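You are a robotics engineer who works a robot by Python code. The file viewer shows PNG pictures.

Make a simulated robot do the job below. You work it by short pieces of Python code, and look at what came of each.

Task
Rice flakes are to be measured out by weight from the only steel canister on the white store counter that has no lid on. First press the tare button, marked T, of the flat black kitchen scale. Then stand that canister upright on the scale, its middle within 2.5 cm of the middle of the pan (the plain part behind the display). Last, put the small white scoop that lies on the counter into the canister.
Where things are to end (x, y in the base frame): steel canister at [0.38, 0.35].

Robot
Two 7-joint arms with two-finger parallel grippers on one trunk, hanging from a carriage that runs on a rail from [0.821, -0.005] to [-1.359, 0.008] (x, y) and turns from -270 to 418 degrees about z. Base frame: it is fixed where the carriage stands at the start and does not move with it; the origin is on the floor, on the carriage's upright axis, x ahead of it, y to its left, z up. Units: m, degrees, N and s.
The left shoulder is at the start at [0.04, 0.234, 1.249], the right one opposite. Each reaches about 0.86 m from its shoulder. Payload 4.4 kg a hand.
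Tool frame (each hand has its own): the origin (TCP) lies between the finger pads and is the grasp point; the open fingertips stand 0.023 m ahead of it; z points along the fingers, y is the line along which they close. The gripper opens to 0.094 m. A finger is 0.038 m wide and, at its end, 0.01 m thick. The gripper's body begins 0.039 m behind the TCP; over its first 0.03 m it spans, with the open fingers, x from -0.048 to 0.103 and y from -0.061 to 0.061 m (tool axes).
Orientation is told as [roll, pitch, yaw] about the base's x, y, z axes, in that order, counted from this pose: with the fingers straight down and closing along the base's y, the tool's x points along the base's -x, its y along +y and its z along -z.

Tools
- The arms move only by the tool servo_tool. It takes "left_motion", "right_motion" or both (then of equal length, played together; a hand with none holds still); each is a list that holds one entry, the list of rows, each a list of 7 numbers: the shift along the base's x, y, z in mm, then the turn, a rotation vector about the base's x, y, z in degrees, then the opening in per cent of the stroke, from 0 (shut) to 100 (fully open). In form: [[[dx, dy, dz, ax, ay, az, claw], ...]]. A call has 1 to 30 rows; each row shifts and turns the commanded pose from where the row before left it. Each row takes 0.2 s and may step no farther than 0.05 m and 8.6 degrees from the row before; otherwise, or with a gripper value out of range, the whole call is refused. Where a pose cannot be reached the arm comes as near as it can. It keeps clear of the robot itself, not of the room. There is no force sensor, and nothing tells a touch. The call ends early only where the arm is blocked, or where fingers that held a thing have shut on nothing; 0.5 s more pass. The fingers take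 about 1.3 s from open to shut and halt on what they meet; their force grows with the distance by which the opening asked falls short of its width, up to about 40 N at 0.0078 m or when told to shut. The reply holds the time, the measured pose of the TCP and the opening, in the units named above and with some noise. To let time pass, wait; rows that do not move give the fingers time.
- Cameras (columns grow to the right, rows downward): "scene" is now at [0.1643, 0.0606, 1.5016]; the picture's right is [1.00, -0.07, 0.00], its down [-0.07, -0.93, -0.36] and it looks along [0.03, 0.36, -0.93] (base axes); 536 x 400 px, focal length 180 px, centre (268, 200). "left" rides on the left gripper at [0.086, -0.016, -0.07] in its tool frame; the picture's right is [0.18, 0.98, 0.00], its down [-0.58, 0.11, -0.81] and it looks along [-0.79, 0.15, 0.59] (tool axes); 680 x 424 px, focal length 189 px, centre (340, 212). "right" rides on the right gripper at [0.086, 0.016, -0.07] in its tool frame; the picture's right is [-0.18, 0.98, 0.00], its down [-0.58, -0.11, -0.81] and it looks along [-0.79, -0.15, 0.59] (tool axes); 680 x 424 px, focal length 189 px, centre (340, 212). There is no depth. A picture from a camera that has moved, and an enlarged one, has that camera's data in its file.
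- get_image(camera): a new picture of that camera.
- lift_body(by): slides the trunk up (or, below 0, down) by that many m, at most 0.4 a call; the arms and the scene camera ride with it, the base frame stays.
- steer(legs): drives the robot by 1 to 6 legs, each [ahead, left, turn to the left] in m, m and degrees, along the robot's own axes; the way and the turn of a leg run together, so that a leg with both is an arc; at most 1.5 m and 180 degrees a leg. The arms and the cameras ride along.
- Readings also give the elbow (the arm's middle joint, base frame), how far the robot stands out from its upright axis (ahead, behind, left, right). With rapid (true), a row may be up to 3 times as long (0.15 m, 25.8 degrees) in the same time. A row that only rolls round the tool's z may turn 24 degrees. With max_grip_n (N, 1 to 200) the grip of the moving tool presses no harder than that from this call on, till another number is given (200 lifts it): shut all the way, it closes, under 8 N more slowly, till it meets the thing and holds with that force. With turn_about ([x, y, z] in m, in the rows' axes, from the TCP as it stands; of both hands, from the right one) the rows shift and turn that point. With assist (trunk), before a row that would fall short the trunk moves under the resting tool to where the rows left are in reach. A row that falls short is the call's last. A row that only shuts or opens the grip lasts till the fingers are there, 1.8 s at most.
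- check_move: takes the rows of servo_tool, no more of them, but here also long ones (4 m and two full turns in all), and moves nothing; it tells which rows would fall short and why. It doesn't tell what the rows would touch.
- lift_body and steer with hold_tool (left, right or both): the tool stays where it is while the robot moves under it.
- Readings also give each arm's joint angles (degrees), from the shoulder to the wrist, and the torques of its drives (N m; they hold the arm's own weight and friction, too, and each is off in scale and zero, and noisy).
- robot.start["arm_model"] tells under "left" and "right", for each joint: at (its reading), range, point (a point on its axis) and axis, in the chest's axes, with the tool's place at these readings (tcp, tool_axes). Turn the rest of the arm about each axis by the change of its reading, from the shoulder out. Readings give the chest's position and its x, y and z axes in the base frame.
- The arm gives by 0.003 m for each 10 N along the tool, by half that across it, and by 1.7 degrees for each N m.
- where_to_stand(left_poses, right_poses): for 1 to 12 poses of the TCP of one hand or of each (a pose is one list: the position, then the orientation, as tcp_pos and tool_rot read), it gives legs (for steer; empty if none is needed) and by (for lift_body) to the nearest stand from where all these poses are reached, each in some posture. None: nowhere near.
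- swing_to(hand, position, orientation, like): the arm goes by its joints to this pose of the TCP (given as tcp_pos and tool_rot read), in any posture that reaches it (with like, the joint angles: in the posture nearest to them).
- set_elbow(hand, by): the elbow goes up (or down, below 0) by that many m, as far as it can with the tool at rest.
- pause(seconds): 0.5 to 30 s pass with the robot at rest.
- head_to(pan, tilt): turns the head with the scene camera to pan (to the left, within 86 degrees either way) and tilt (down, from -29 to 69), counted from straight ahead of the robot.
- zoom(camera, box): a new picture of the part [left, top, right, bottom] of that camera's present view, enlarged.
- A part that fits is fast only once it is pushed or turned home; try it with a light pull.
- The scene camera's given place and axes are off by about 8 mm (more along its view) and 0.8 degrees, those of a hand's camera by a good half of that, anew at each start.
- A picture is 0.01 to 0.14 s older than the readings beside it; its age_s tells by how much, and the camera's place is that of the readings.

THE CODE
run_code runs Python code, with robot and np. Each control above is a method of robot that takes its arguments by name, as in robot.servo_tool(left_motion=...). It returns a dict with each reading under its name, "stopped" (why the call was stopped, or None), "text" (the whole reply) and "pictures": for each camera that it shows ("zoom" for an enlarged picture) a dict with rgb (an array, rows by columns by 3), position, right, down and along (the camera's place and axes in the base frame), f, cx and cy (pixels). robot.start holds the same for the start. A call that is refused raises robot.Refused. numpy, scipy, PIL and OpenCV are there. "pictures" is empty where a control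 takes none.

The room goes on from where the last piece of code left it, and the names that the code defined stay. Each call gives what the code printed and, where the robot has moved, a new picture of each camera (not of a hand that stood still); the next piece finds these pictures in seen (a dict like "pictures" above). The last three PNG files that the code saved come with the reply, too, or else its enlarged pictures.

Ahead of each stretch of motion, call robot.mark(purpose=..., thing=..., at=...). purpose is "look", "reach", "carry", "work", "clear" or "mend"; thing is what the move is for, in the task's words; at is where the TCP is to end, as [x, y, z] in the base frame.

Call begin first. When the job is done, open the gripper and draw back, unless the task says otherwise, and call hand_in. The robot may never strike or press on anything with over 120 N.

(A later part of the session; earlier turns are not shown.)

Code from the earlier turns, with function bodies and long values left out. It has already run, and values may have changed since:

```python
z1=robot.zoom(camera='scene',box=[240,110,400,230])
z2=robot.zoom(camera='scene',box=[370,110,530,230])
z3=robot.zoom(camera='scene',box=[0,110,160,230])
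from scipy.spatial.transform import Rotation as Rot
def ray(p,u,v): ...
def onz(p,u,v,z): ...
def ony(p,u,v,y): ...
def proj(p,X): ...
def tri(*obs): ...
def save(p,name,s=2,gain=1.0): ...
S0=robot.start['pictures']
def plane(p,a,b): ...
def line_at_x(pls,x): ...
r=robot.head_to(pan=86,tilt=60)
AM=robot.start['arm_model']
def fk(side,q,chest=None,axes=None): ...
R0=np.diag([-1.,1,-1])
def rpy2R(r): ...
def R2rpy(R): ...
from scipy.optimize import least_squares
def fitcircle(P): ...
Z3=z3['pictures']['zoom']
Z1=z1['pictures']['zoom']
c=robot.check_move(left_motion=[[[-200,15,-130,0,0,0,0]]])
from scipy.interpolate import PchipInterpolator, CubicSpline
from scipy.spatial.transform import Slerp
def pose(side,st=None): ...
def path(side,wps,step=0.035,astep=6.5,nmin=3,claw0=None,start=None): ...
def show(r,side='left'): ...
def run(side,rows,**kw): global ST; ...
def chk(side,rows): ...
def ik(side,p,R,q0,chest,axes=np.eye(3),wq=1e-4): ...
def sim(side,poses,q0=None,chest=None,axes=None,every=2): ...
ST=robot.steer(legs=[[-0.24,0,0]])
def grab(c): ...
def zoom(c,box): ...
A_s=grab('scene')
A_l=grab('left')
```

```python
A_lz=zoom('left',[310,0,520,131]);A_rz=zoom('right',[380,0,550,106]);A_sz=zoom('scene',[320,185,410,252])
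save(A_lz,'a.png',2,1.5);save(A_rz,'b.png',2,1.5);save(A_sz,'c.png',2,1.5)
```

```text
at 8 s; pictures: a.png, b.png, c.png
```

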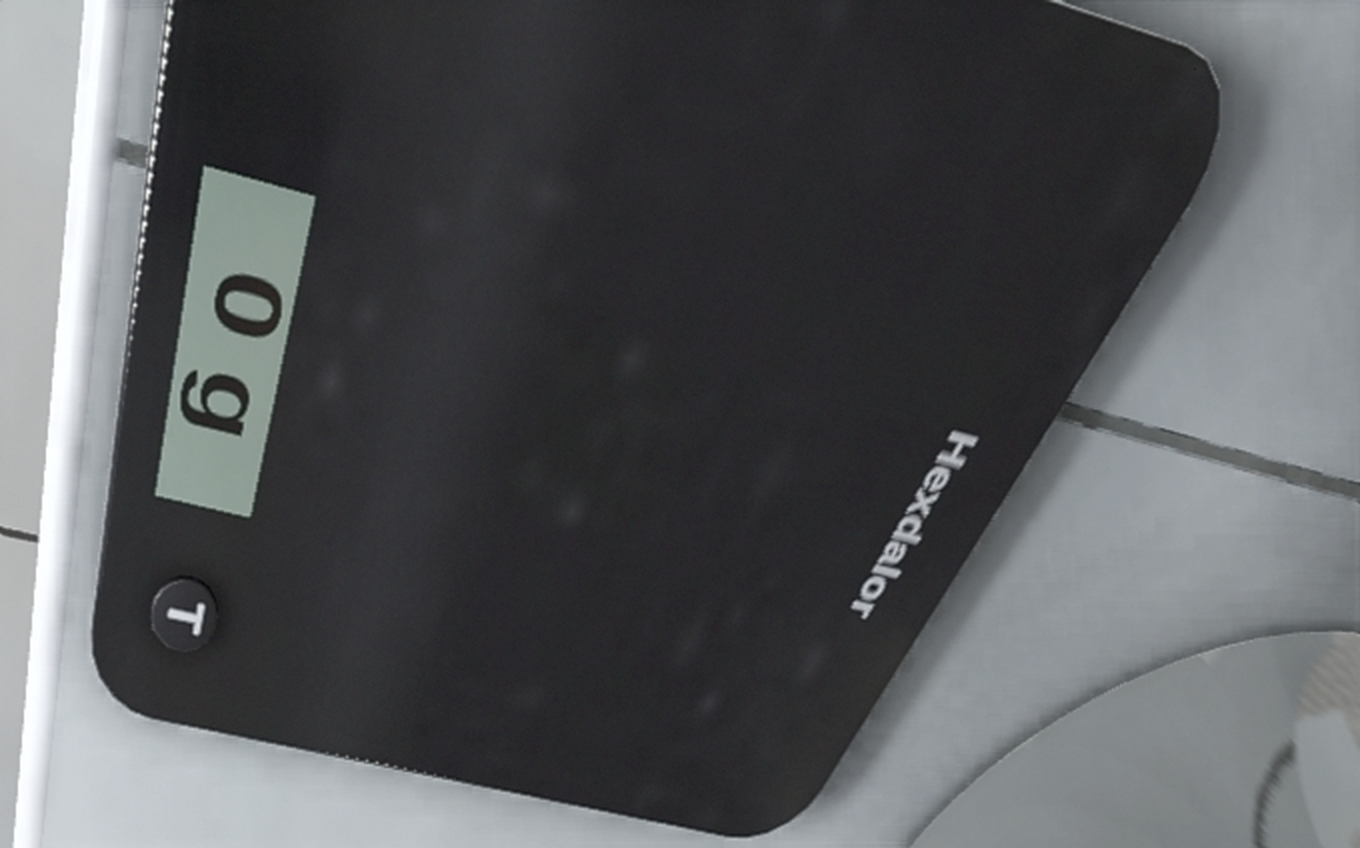

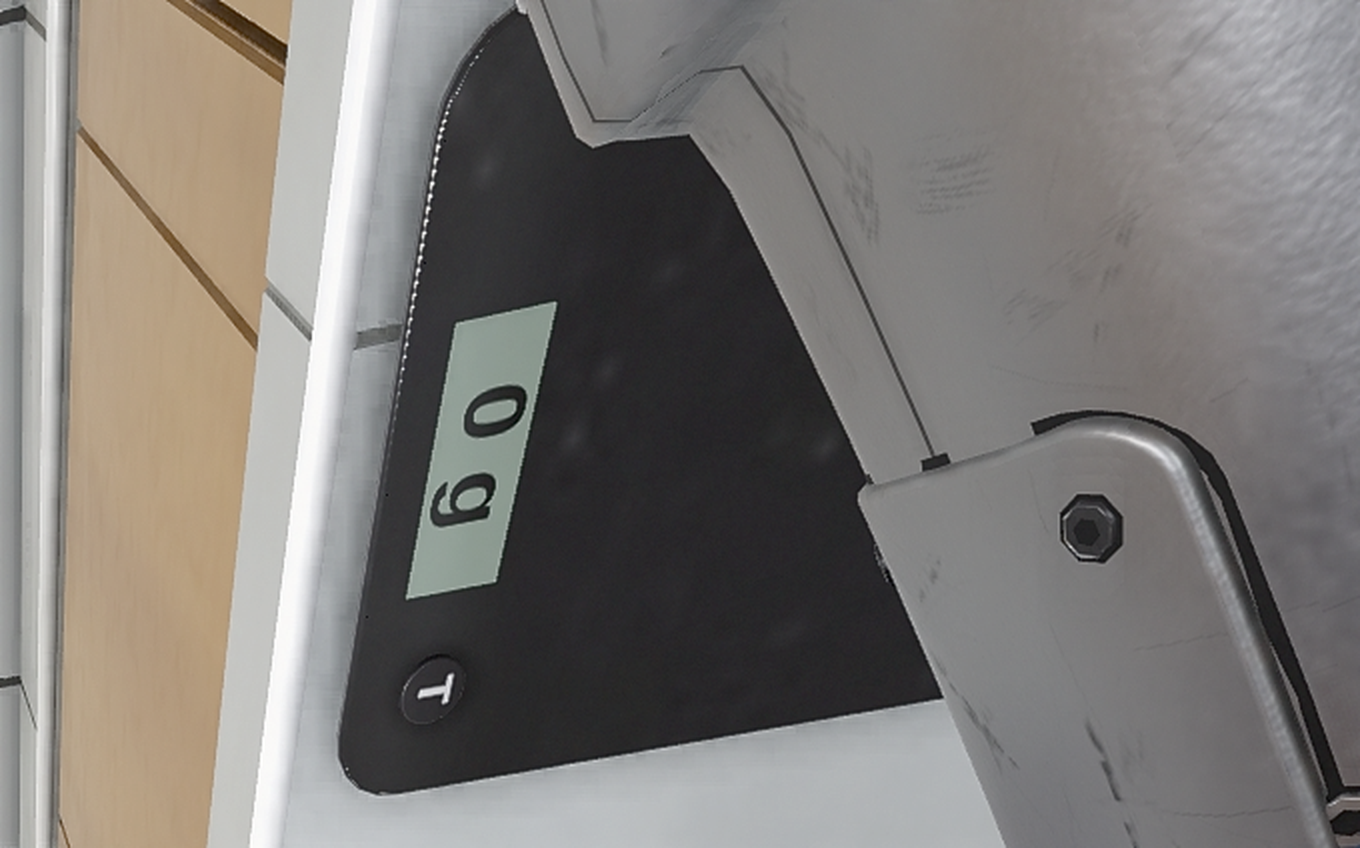

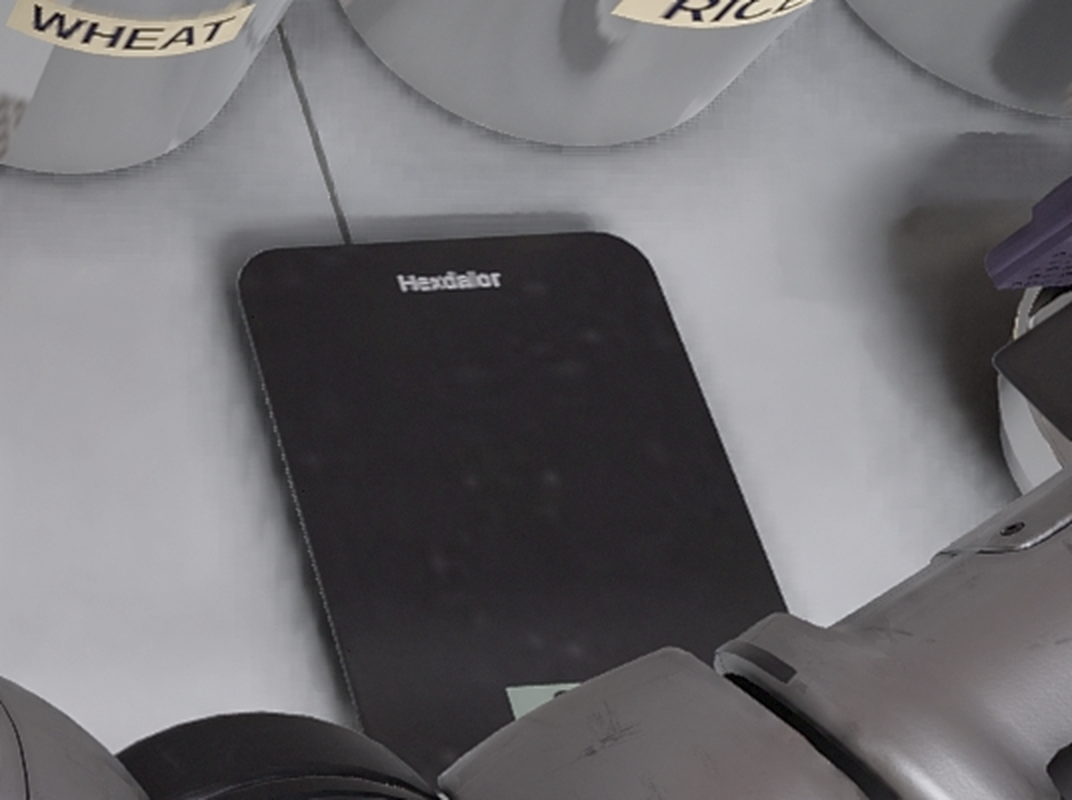

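```python
OBS=[]
def ob(name,cam,p,u,v,s=1,sig=0.5):
    f0=179.6 if cam=='scene' else 188.7
    OBS.append((name,cam,p,u/s,v/s,sig*p['f']/f0))
CAL={c:np.zeros(6) for c in ('scene','left','right')}
def corr(p,cam,e=None):
    e=CAL[cam] if e is None else e
    A=np.array([p['right'],p['down'],p['along']]).T
    B=A@Rot.from_rotvec(e[3:]).as_matrix()
    q=dict(p);q['position']=np.array(p['position'])+A@e[:3];q['right'],q['down'],q['along']=B.T;return q
KNOWN={}
def ba(verbose=True):
    names=sorted({o[0] for o in OBS});cams=list(CAL)
    X0=[KNOWN[n][0] if n in KNOWN else tri(*[(o[2],o[3],o[4]) for o in OBS if o[0]==n])[0] for n in names]
    sg={'scene':np.r_[.005,.005,.008,[np.radians(.5)]*3],'left':np.r_[.003,.003,.004,[np.radians(.3)]*3]};sg['right']=sg['left']
    def f(x):
        E={c:x[6*i:6*i+6] for i,c in enumerate(cams)};X=dict(zip(names,x[18:].reshape(-1,3)))
        r=[(proj(corr(p,c,E[c]),X[n])-[u,v])/s for n,c,p,u,v,s in OBS]
        r+=[E[c]/sg[c] for c in cams]+[(X[n]-KNOWN[n][0])/KNOWN[n][1] for n in names if n in KNOWN]
        return np.concatenate(r)
    s=least_squares(f,np.r_[np.zeros(18),np.ravel(X0)],x_scale=0.01,loss='soft_l1')
    for i,c in enumerate(cams):CAL[c]=s.x[6*i:6*i+6]
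    X=dict(zip(names,s.x[18:].reshape(-1,3)))
    sd=np.sqrt(np.diag(np.linalg.pinv(s.jac.T@s.jac)))[18:].reshape(-1,3)
    if verbose:
        for c in cams:print(c,CAL[c][:3],np.degrees(CAL[c][3:]))
        for k,n in enumerate(names):print(n,X[n],'sd',sd[k],[round(float(np.linalg.norm(s.fun[2*i:2*i+2])),1) for i,o in enumerate(OBS) if o[0]==n])
    return X
for n,a,b in [('T',(184,614),(434,690)),('dFL',(204,166),(456,323)),('dBL',(316,196),(557,301)),('dBR',(250,517),(497,581)),('dFR',(155,495),(406,599)),('seam1',(116,149),(357,339))]:
    ob(n,'left',A_lz,*a,2);ob(n,'right',A_rz,*b,2)
ob('dBL','scene',A_sz,506,687,2);ob('logo','scene',A_sz,449,280,2);ob('logo','left',A_lz,915,522,2);ob('logo','scene',Z1,229.5,238)
ob('shelfseam_b','scene',Z1,125,81);ob('shelfseam_b','scene',A_s,1092,493,3)
ob('shelfseam2_b','scene',Z3,129,121);ob('shelfseam2_b','scene',A_s,420,524,3)
ob('seam2','scene',z2['pictures']['zoom'],241,360);ob('seam2','left',S0['left'],310.5,192,sig=1);ob('seam2','right',S0['right'],406,171,sig=1)
X=ba()
pl=corr(A_lz,'left');zs=X['dBL'][2]
for uv in [(1060,2),(1180,42),(1190,205),(820,795),(720,835),(160,720),(94,630),(172,2)]:print(onz(pl,uv[0]/2,uv[1]/2,zs))
print(np.linalg.norm(onz(pl,76,307,zs)-onz(pl,108.5,307,zs)))
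F1=zoom('left',[170,130,330,260]);F2=zoom('left',[360,160,520,290])
save(F1,'a.png',2,1.8);save(F2,'b.png',2,1.8);print(F1['rgb'].shape)
```

```text
scene [ 0.0018  0.0017 -0.0172] [-0.2808  0.266   0.1931]
left [ 0.0013 -0.0018 -0.0015] [0.1465 0.0296 0.0703]
right [0.0002 0.0011 0.0013] [-0.1452  0.0045  0.0327]
T [0.4423 0.2432 0.7573] sd [0.0054 0.0036 0.0102] [0.1, 0.1]
dBL [0.3568 0.257  0.7538] sd [0.0039 0.0035 0.0084] [0.1, 0.2, 0.5]
dBR [0.4176 0.256  0.7551] sd [0.005  0.0037 0.0103] [0.1, 0.1]
dFL [0.3564 0.2322 0.7549] sd [0.0039 0.0033 0.0093] [0.1, 0.1]
dFR [0.4175 0.2313 0.7548] sd [0.0049 0.0034 0.0099] [0.0, 0.0]
logo [0.3863 0.4207 0.7604] sd [0.0042 0.0057 0.0091] [0.3, 0.1, 0.1]
seam1 [0.3601 0.2132 0.7366] sd [0.004  0.0032 0.0096] [0.2, 0.3]
seam2 [0.9789 0.2092 0.7216] sd [0.0182 0.0045 0.0179] [0.0, 0.1, 0.1]
shelfseam2_b [-0.3942  0.3883  1.1367] sd [0.0054 0.0089 0.0093] [0.5, 0.6]
shelfseam_b [0.2141 0.3706 1.1485] sd [0.0041 0.0045 0.0063] [0.2, 0.2]
[0.3025 0.3947 0.7538]
[0.3028 0.4226 0.7538]
[0.3232 0.4446 0.7538]
[0.4578 0.443  0.7538]
[0.4753 0.4198 0.7538]
[0.4726 0.2416 0.7538]
[0.4521 0.2199 0.7538]
[0.3347 0.2216 0.7538]
0.017646846319943534
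(424, 680, 3)
at 8 s; pictures: a.png, b.png
```

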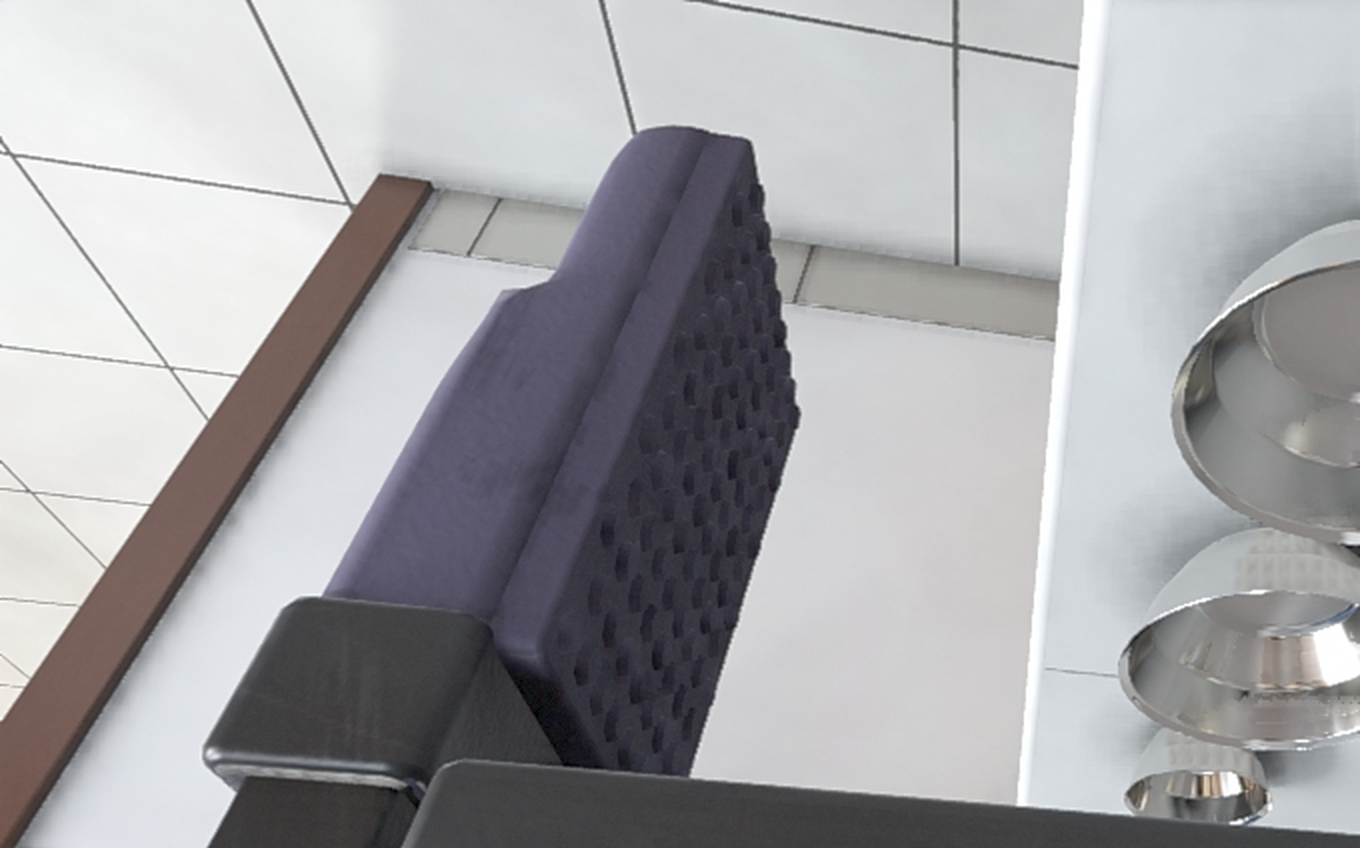

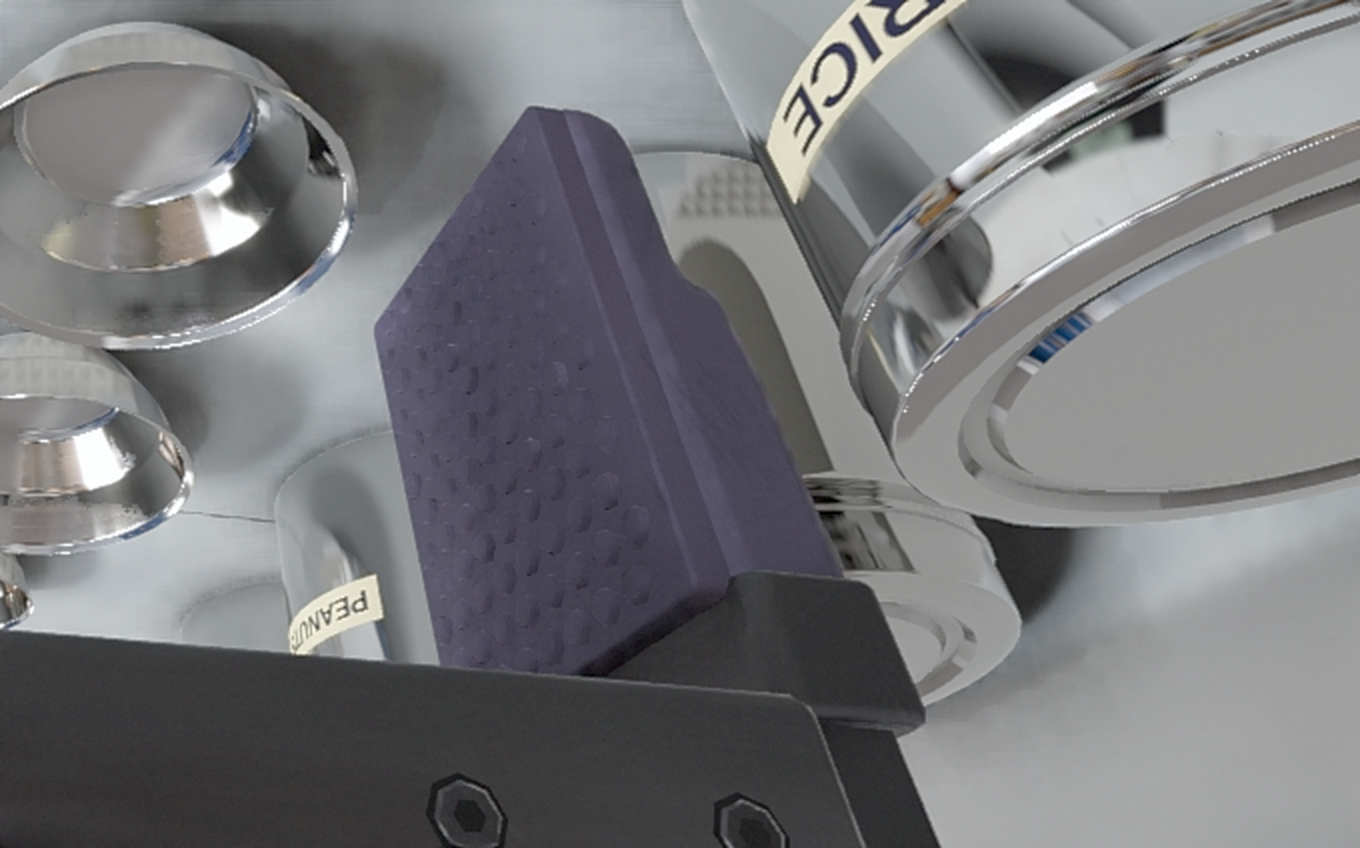

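```python
p,R=pose('left')
for n,F,uv,t in [('f1',F1,(751,140),(.019,-.047,.023)),('f2',F1,(801,415),(-.019,-.047,.023)),('f3',F1,(541,660),(.019,-.047,-.023)),('f4',F2,(528,106),(.019,.047,.023)),('f5',F2,(374,330),(-.019,.047,.023)),('f6',F2,(695,592),(.019,.047,-.023))]:
    o,d=ray(F,uv[0]/2,uv[1]/2);o=R.T@(o-p);d=R.T@d
    print(n,t,o+d*(t[1]-o[1])/d[1],proj(F,p+R@np.array(t))*2,uv)
Rp=rpy2R([0,-15,0]);tip=np.array([0.018,0,0.023])
hov=X['T']+[0,0,0.04]-Rp@tip
rows,ps=path('left',[(hov+[0,0,0.06],Rp,0),(hov,Rp,0)])
print(hov,len(rows),chk('left',rows));sim('left',ps,every=3)
```

```text
f1 (0.019, -0.047, 0.023) [ 0.0154 -0.047   0.015 ] [768.5744  45.9207] (751, 140)
f2 (-0.019, -0.047, 0.023) [-0.0197 -0.047   0.0155] [815.8643 359.294 ] (801, 415)
f3 (0.019, -0.047, -0.023) [ 0.0153 -0.047  -0.0346] [589.6376 468.191 ] (541, 660)
f4 (0.019, 0.047, 0.023) [0.0118 0.047  0.0184] [554.5801  17.4966] (528, 106)
f5 (-0.019, 0.047, 0.023) [-0.0252  0.047   0.0182] [388.5963 267.2703] (374, 330)
f6 (0.019, 0.047, -0.023) [ 0.0118  0.047  -0.033 ] [712.2998 425.0719] (695, 592)
[0.4538 0.2432 0.8241] 9 every row is in reach
0 [0.388 0.235 1.045] [  58.  -23.   37.   77.  -49. -115.  -30.] 0.0027 elb [0.115 0.105 1.085]
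3 [0.427 0.24  0.984] [  57.  -21.   40.   68.  -43. -101.  -25.] 0.0 elb [0.114 0.121 1.073]
6 [0.454 0.243 0.892] [ 52. -18.  42.  58. -37. -82. -22.] 0.0 elb [0.103 0.14  1.045]
9 [0.454 0.243 0.824] [ 50. -15.  43.  48. -35. -71. -19.] 0.0 elb [0.1   0.16  1.031]
at 8 s; pictures: scene
```

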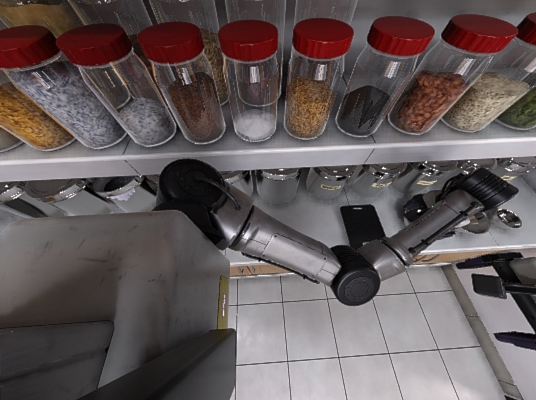

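```python
robot.mark(purpose='reach',thing='tare button of the kitchen scale',at=hov.tolist())
run('left',rows)
B_s=grab('scene');B_l=grab('left');B_r=grab('right')
B_lz=zoom('left',[240,50,480,200]);B_rz=zoom('right',[380,0,550,106])
save(B_lz,'a.png',2,1.5);save(B_rz,'b.png',2,1.5);save(B_s,'c.png',3,1.3)
```

```text
stopped None | t 10.1 | tcp [0.4547, 0.2443, 0.8248] [-0.2, -14.7, 0.0] w 0.0
 q [48.6, -11.7, 33.9, 46.7, -27.8, -73.3, -15.7] tau [21.51, -1.53, -0.98, 8.25, 0.02, 0.49, -0.08] elbow [0.0948, 0.1792, 1.0226] chest [-0.2389, 0.0015, 1.2479] base [-0.2395, 0.0029, -0.2] out [0.728, 0.094, 0.302, 0.323]
at 10 s; pictures: scene, left, a.png, b.png, c.png
```

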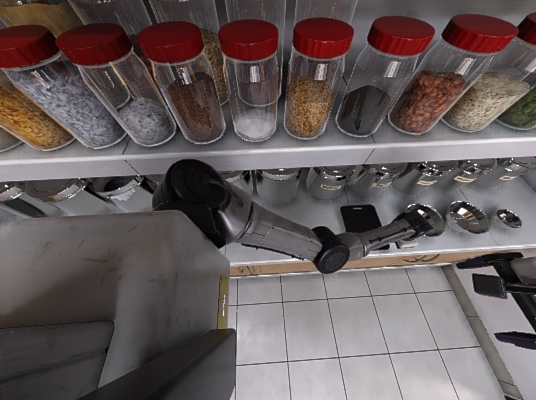

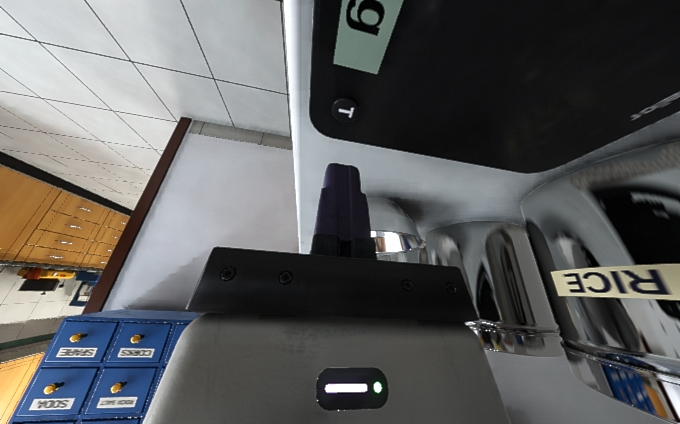

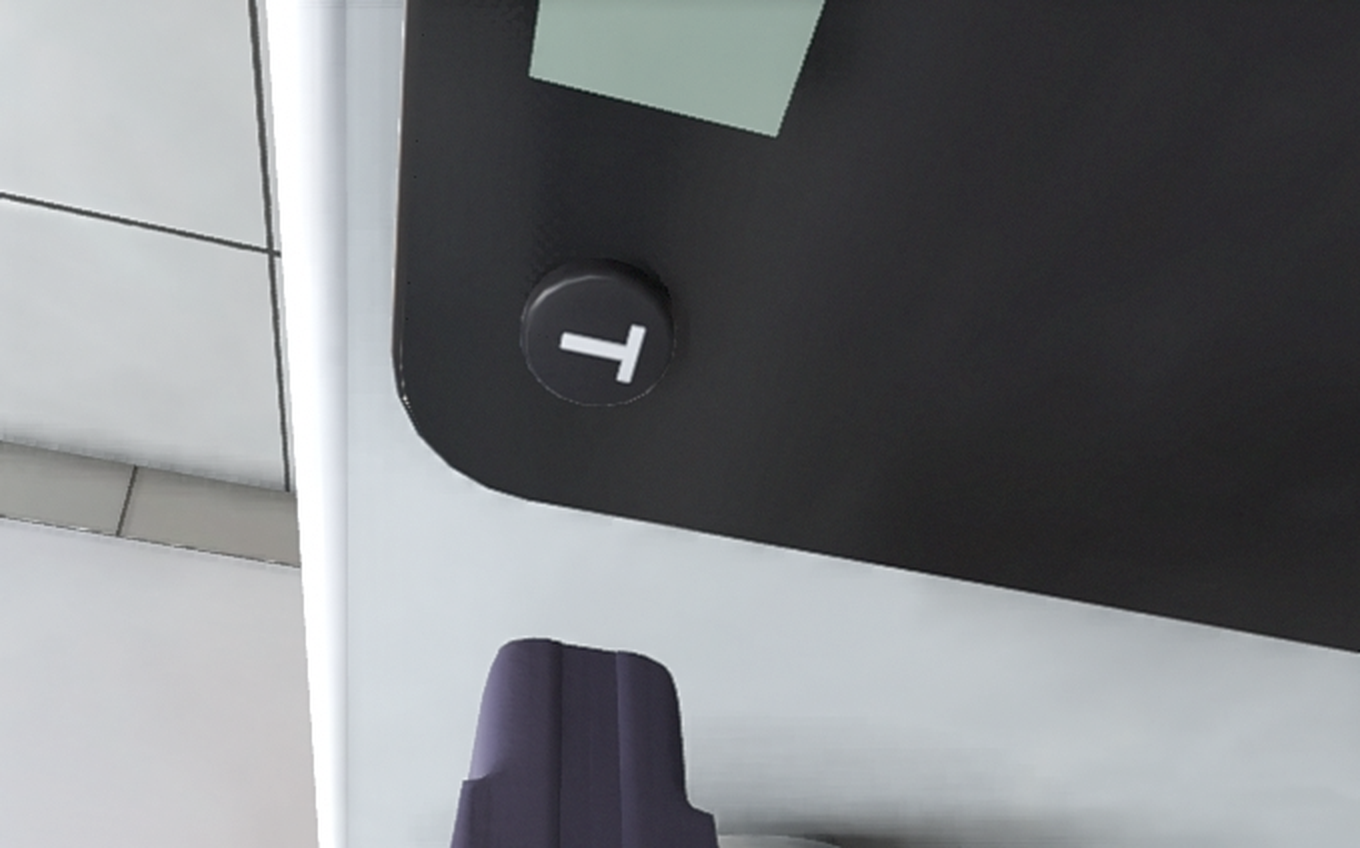

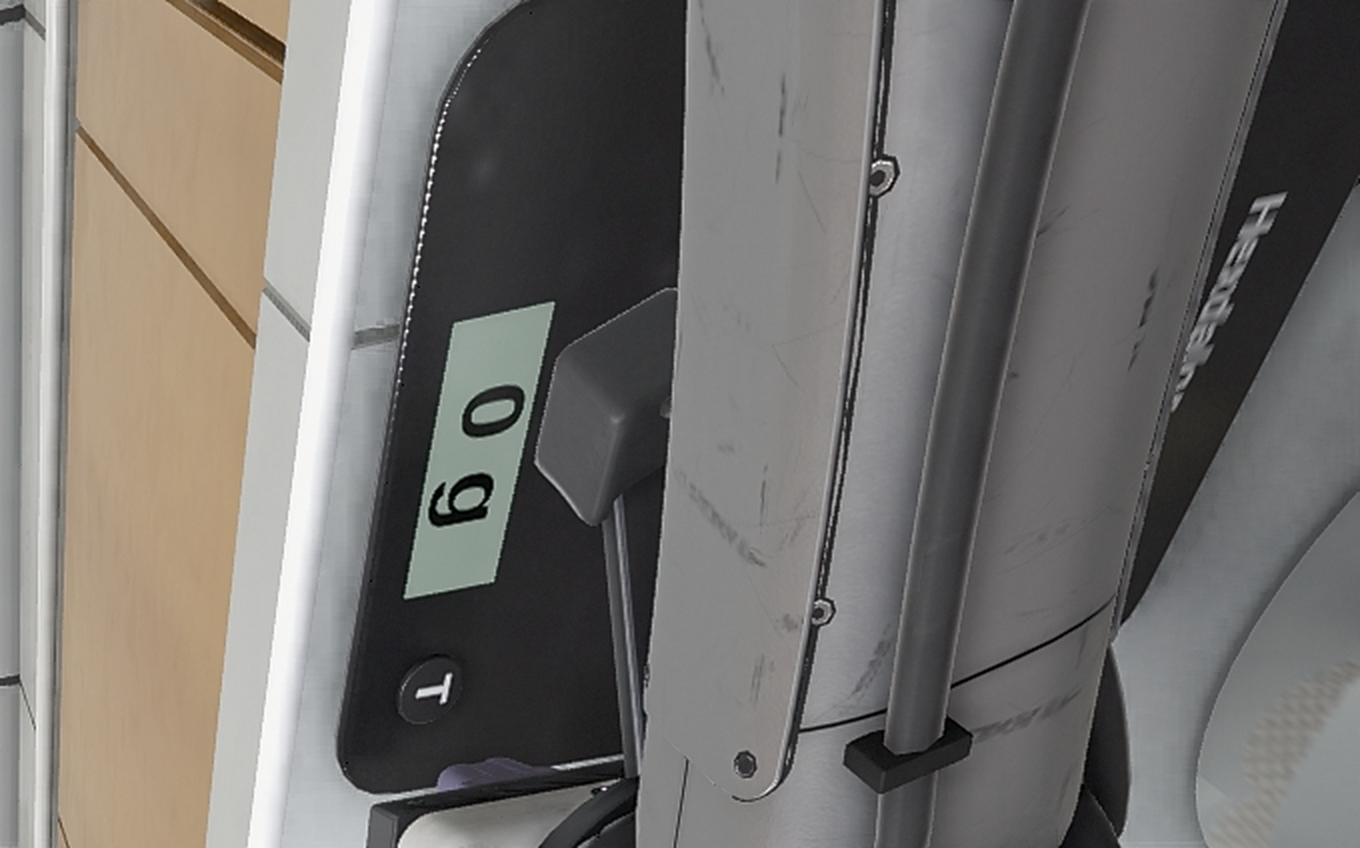

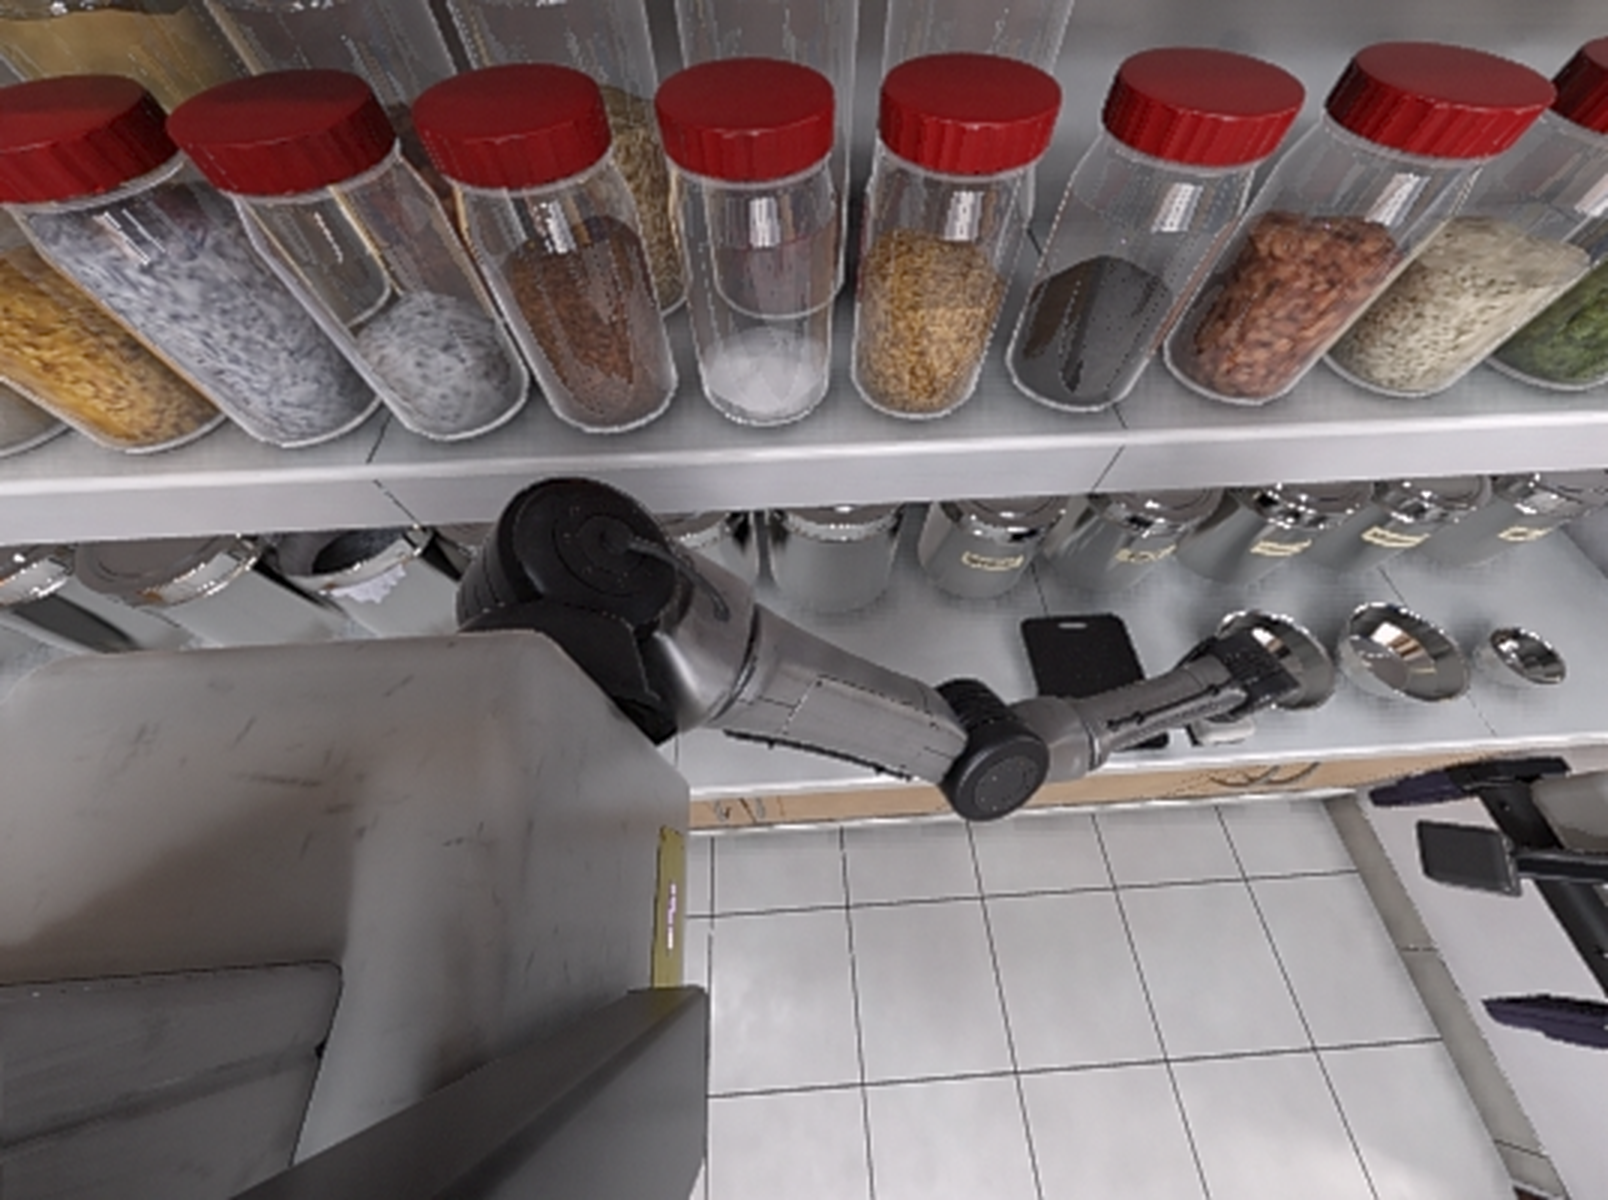

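```python
ob('T','left',B_lz,601,347,2);ob('dFR','left',B_lz,529,76,2);ob('dBR','left',B_lz,777,137,2)
# fingertip corners as known points
for n,F,uv,t in [('f1',F1,(751,140),(.019,-.047,.022)),('f2',F1,(801,415),(-.019,-.047,.022)),('f4',F2,(528,106),(.019,.047,.022)),('f5',F2,(374,330),(-.019,.047,.022))]:
    ob(n,'left',F,*uv,2);KNOWN[n]=(p+R@np.array(t),0.0015)
p2,R2=pose('left')
ob('f7','left',B_lz,589,647,2);KNOWN['f7']=(p2+R2@np.array([.019,0,.022]),0.0015)
X=ba()
print(tri((A_lz,92,307),(B_lz,300.5,173.5)))
print('tip',p2+R2@tip)
```

```text
scene [ 0.0015  0.0019 -0.0162] [-0.3559  0.1439  0.1546]
left [ 0.0016 -0.006  -0.0016] [0.0649 0.0771 0.0937]
right [ 0.0003 -0.0001  0.0008] [-0.0239  0.0396 -0.0251]
T [0.4387 0.2433 0.7585] sd [0.0027 0.0009 0.0029] [0.5, 0.5, 0.2]
dBL [0.3541 0.2569 0.754 ] sd [0.0021 0.0015 0.005 ] [0.1, 0.1, 0.4]
dBR [0.4144 0.2557 0.7556] sd [0.0027 0.0012 0.004 ] [0.0, 0.1, 0.0]
dFL [0.3537 0.2323 0.755 ] sd [0.0022 0.0013 0.0054] [0.1, 0.2]
dFR [0.4143 0.2312 0.7551] sd [0.0026 0.0008 0.0037] [0.2, 0.2, 0.1]
f1 [0.3696 0.188  1.0237] sd [0.0012 0.001  0.0013] [0.1]
f2 [0.4065 0.1877 1.0226] sd [0.0014 0.001  0.0013] [0.2]
f4 [0.3704 0.2821 1.0242] sd [0.0013 0.0011 0.0014] [0.2]
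f5 [0.4075 0.2823 1.024 ] sd [0.0012 0.001  0.0012] [0.1]
f7 [0.4415 0.2442 0.7981] sd [0.0014 0.0008 0.0012] [0.1]
logo [0.3839 0.4204 0.7584] sd [0.003  0.0049 0.0083] [0.1, 0.0, 0.2]
seam1 [0.3575 0.2134 0.7363] sd [0.0022 0.0012 0.0056] [0.3, 0.4]
seam2 [0.9759 0.2096 0.7199] sd [0.0158 0.003  0.0149] [0.1, 0.1, 0.1]
shelfseam2_b [-0.3947  0.3867  1.137 ] sd [0.0051 0.0083 0.0087] [0.5, 0.6]
shelfseam_b [0.2127 0.3709 1.1466] sd [0.0036 0.0041 0.0057] [0.1, 0.2]
(array([0.444 , 0.2423, 0.7623]), [0.0004, 0.0004])
tip [0.4431 0.2442 0.798 ]
at 10 s; pictures: none, as the robot has not moved
```

```python
tgt=np.array([0.4385,0.2433,0.7525])-R2@tip
robot.mark(purpose='work',thing='tare button of the kitchen scale',at=tgt.tolist())
d=(tgt-p2)*1000
rows=[[d[0]*a,d[1]*a,d[2]*b,0,0,0,0] for a,b in [(0.4,0.22),(0.4,0.3),(0.2,0.22),(0,0.12),(0,0.08),(0,0.06)]]
run('left',rows);print(tgt)
C_lz=zoom('left',[280,120,400,195]);C_rz=zoom('right',[380,0,550,106])
save(C_lz,'a.png',2,1.8);save(C_rz,'b.png',2,1.5)
```

```text
stopped None | t 11.6 | tcp [0.4492, 0.2423, 0.7854] [-0.1, -14.4, -0.2] w 0.0
 q [48.3, -9.6, 33.8, 39.0, -27.3, -66.8, -13.6] tau [15.28, 0.07, 0.86, 4.34, -0.06, 1.23, -0.04] elbow [0.0952, 0.189, 1.0236] chest [-0.2392, 0.0016, 1.2482] base [-0.2409, 0.0019, -0.3] out [0.723, 0.094, 0.301, 0.323]
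[0.4501 0.2434 0.7793]
at 12 s; pictures: scene, left, a.png, b.png
```

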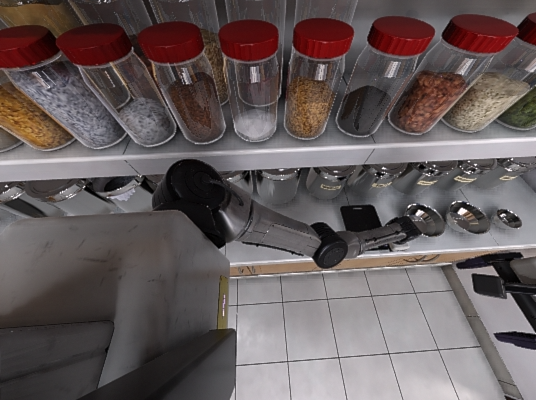

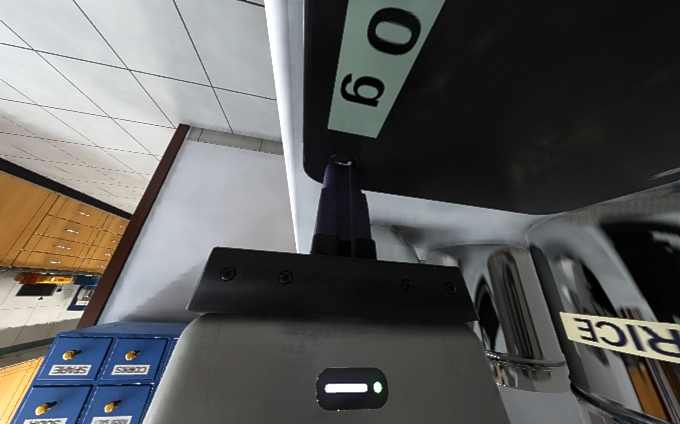

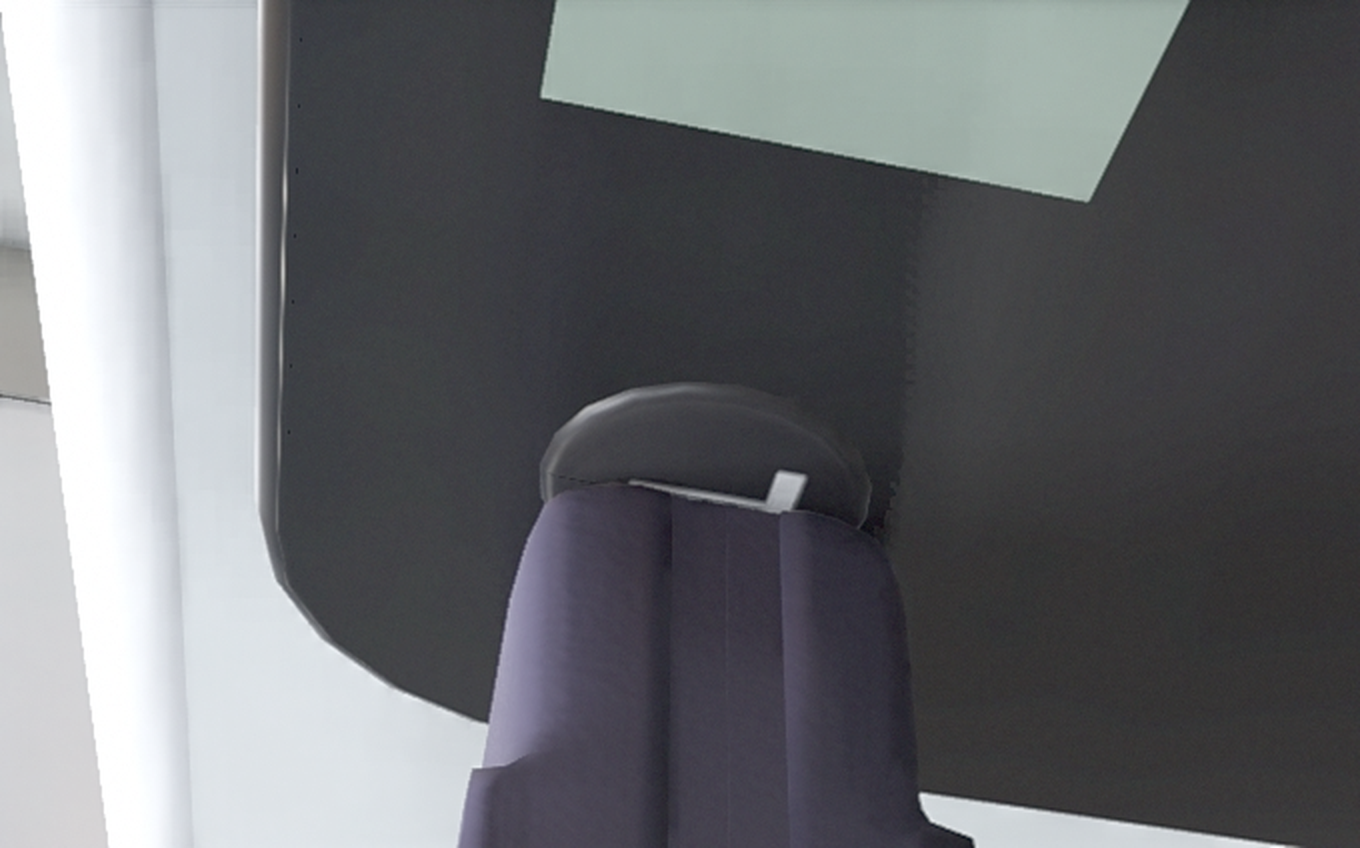

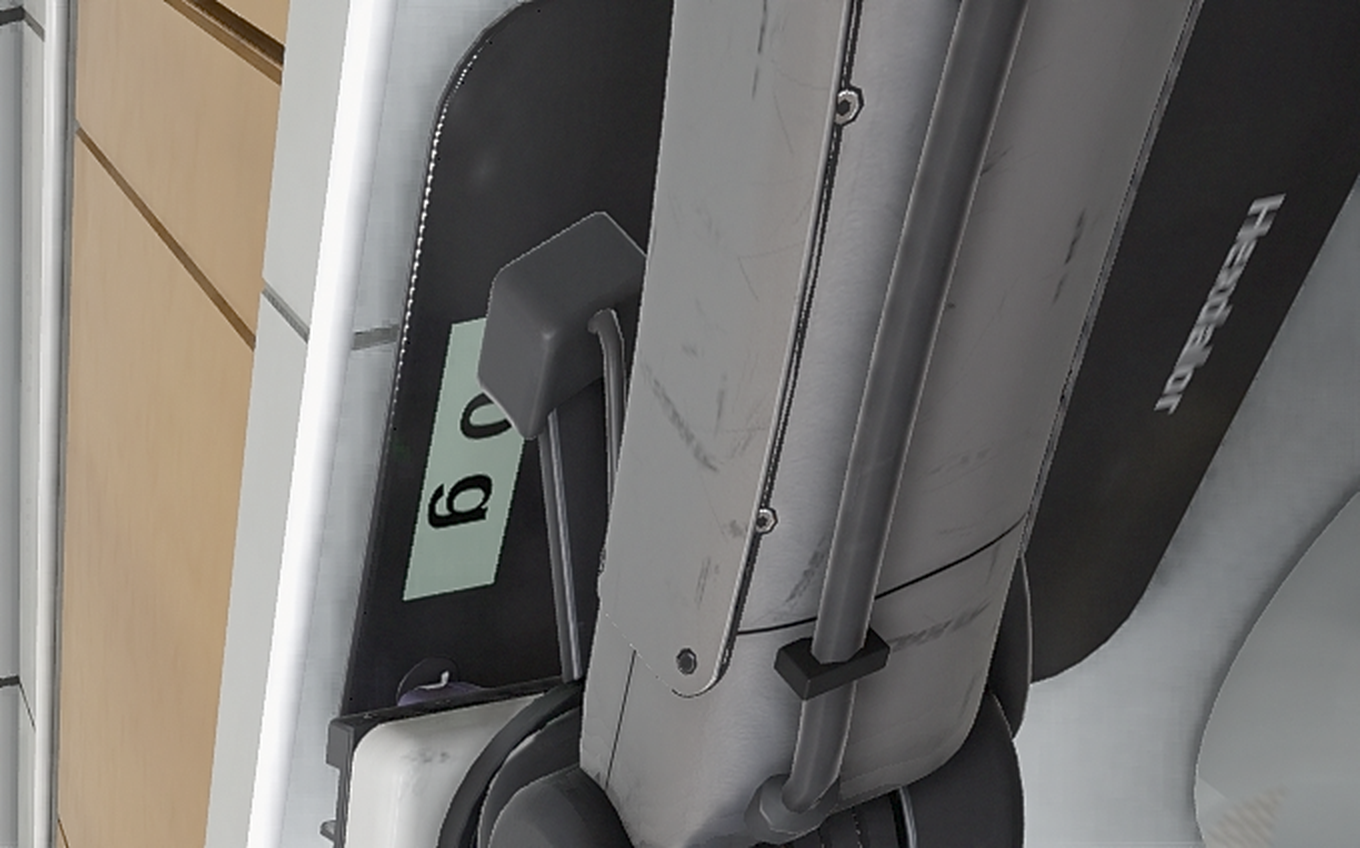

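```python
ob('dFR','left',C_lz,541,98,2);ob('dBR','left',C_lz,1088,203,2)
robot.mark(purpose='clear',thing='tare button of the kitchen scale',at=[0.42,0.26,0.98])
pc_,Rc_=pose('left')
rows,ps=path('left',[(pc_+[0,0,0.04],Rc_,0),([0.42,0.26,0.985],rpy2R([0,-30,0]),45)])
print(chk('left',rows))
run('left',rows)
D_sz=zoom('scene',[60,150,180,240]);save(D_sz,'a.png',2,1.3)
D_l=grab('left');D_r=grab('right');save(D_r,'b.png',2,1.3)
```

```text
every row is in reach
stopped None | t 13.6 | tcp [0.4205, 0.2611, 0.9795] [-0.2, -30.6, 0.3] w 0.0427
 q [38.8, -11.2, 18.0, 86.8, -13.2, -91.3, -16.5] tau [18.88, -1.62, -1.61, 8.25, 0.09, 0.74, 0.08] elbow [0.0517, 0.1702, 0.978] chest [-0.2398, 0.0016, 1.2485] base [-0.2408, 0.0019, -0.3] out [0.687, 0.094, 0.308, 0.323]
at 14 s; pictures: scene, left, a.png, b.png
```

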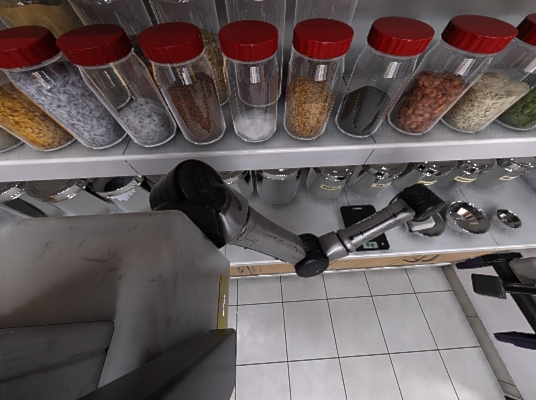

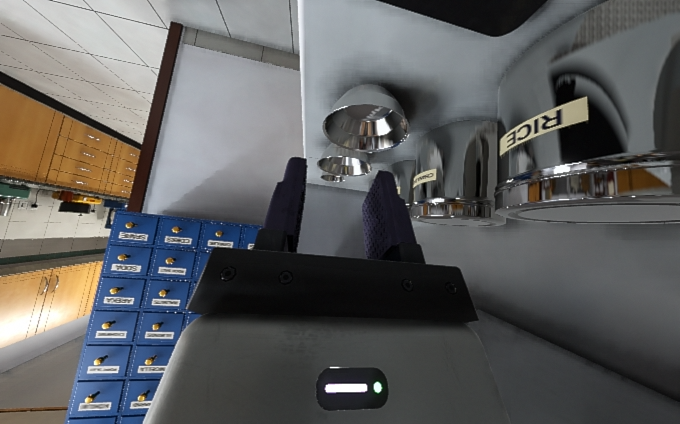

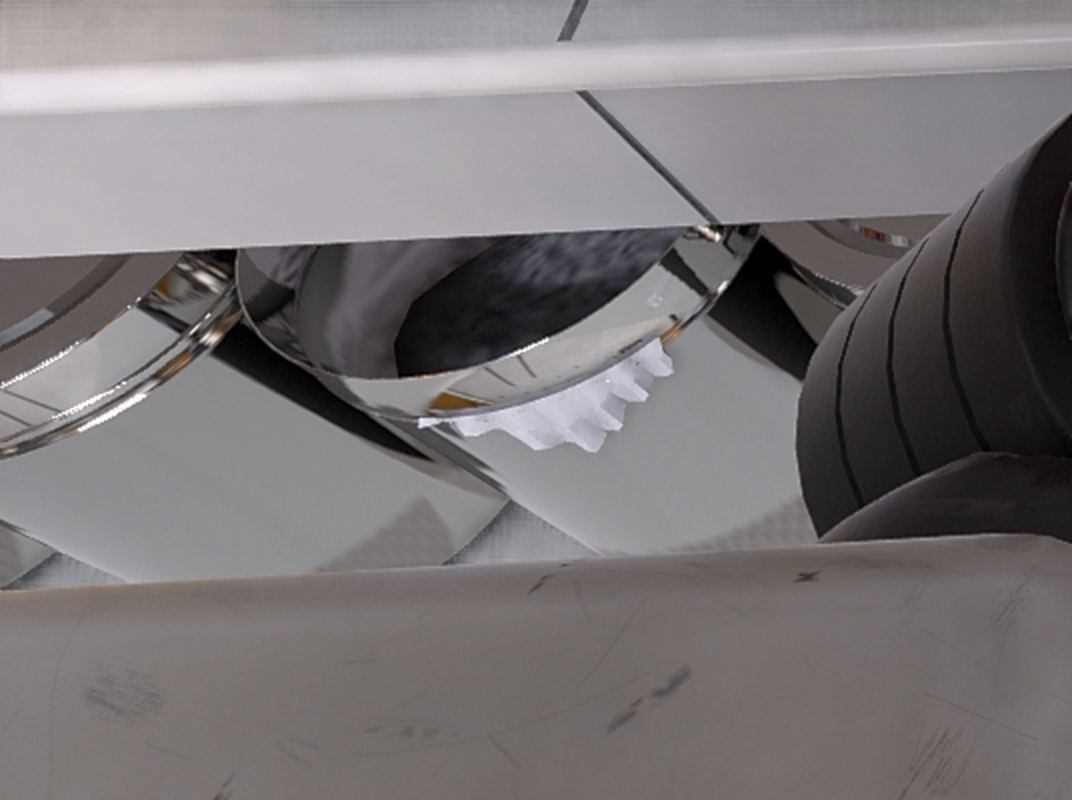

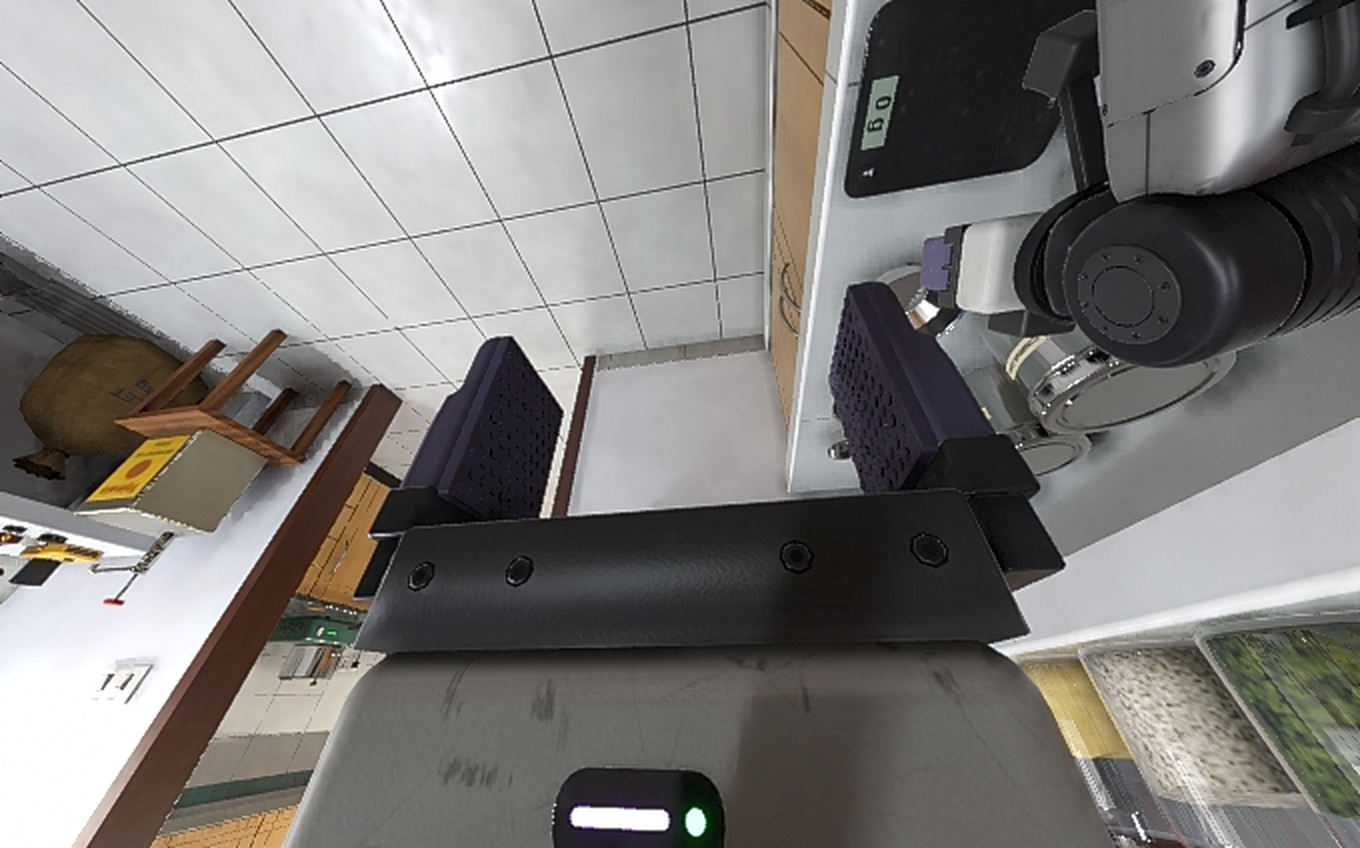

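```python
D_rz=zoom('right',[440,60,680,210])
robot.mark(purpose='reach',thing='steel canister with no lid',at=[-0.12,0.26,0.98])
ST=robot.steer(legs=[[-0.54,0,0]]);show(ST)
E_s=grab('scene');E_l=grab('left');E_r=grab('right')
E_sz=zoom('scene',[190,150,370,285])
save(E_s,'a.png',3,1.3);save(E_sz,'b.png',2,1.3);save(D_rz,'c.png',2,1.5)
```

```text
stopped None | t 16.8 | tcp [-0.1217, 0.2607, 0.979] [-0.2, -30.5, 0.3] w 0.0427
 q [38.7, -11.2, 18.0, 86.7, -13.2, -91.2, -16.5] tau [18.14, -0.94, -0.2, 7.92, 0.19, 0.72, -0.02] elbow [-0.486, 0.1733, 0.9816] chest [-0.7823, 0.0044, 1.2484] base [-0.7832, 0.0031, -0.3] out [0.688, 0.094, 0.307, 0.324]
at 17 s; pictures: scene, right, left, a.png, b.png, c.png
```

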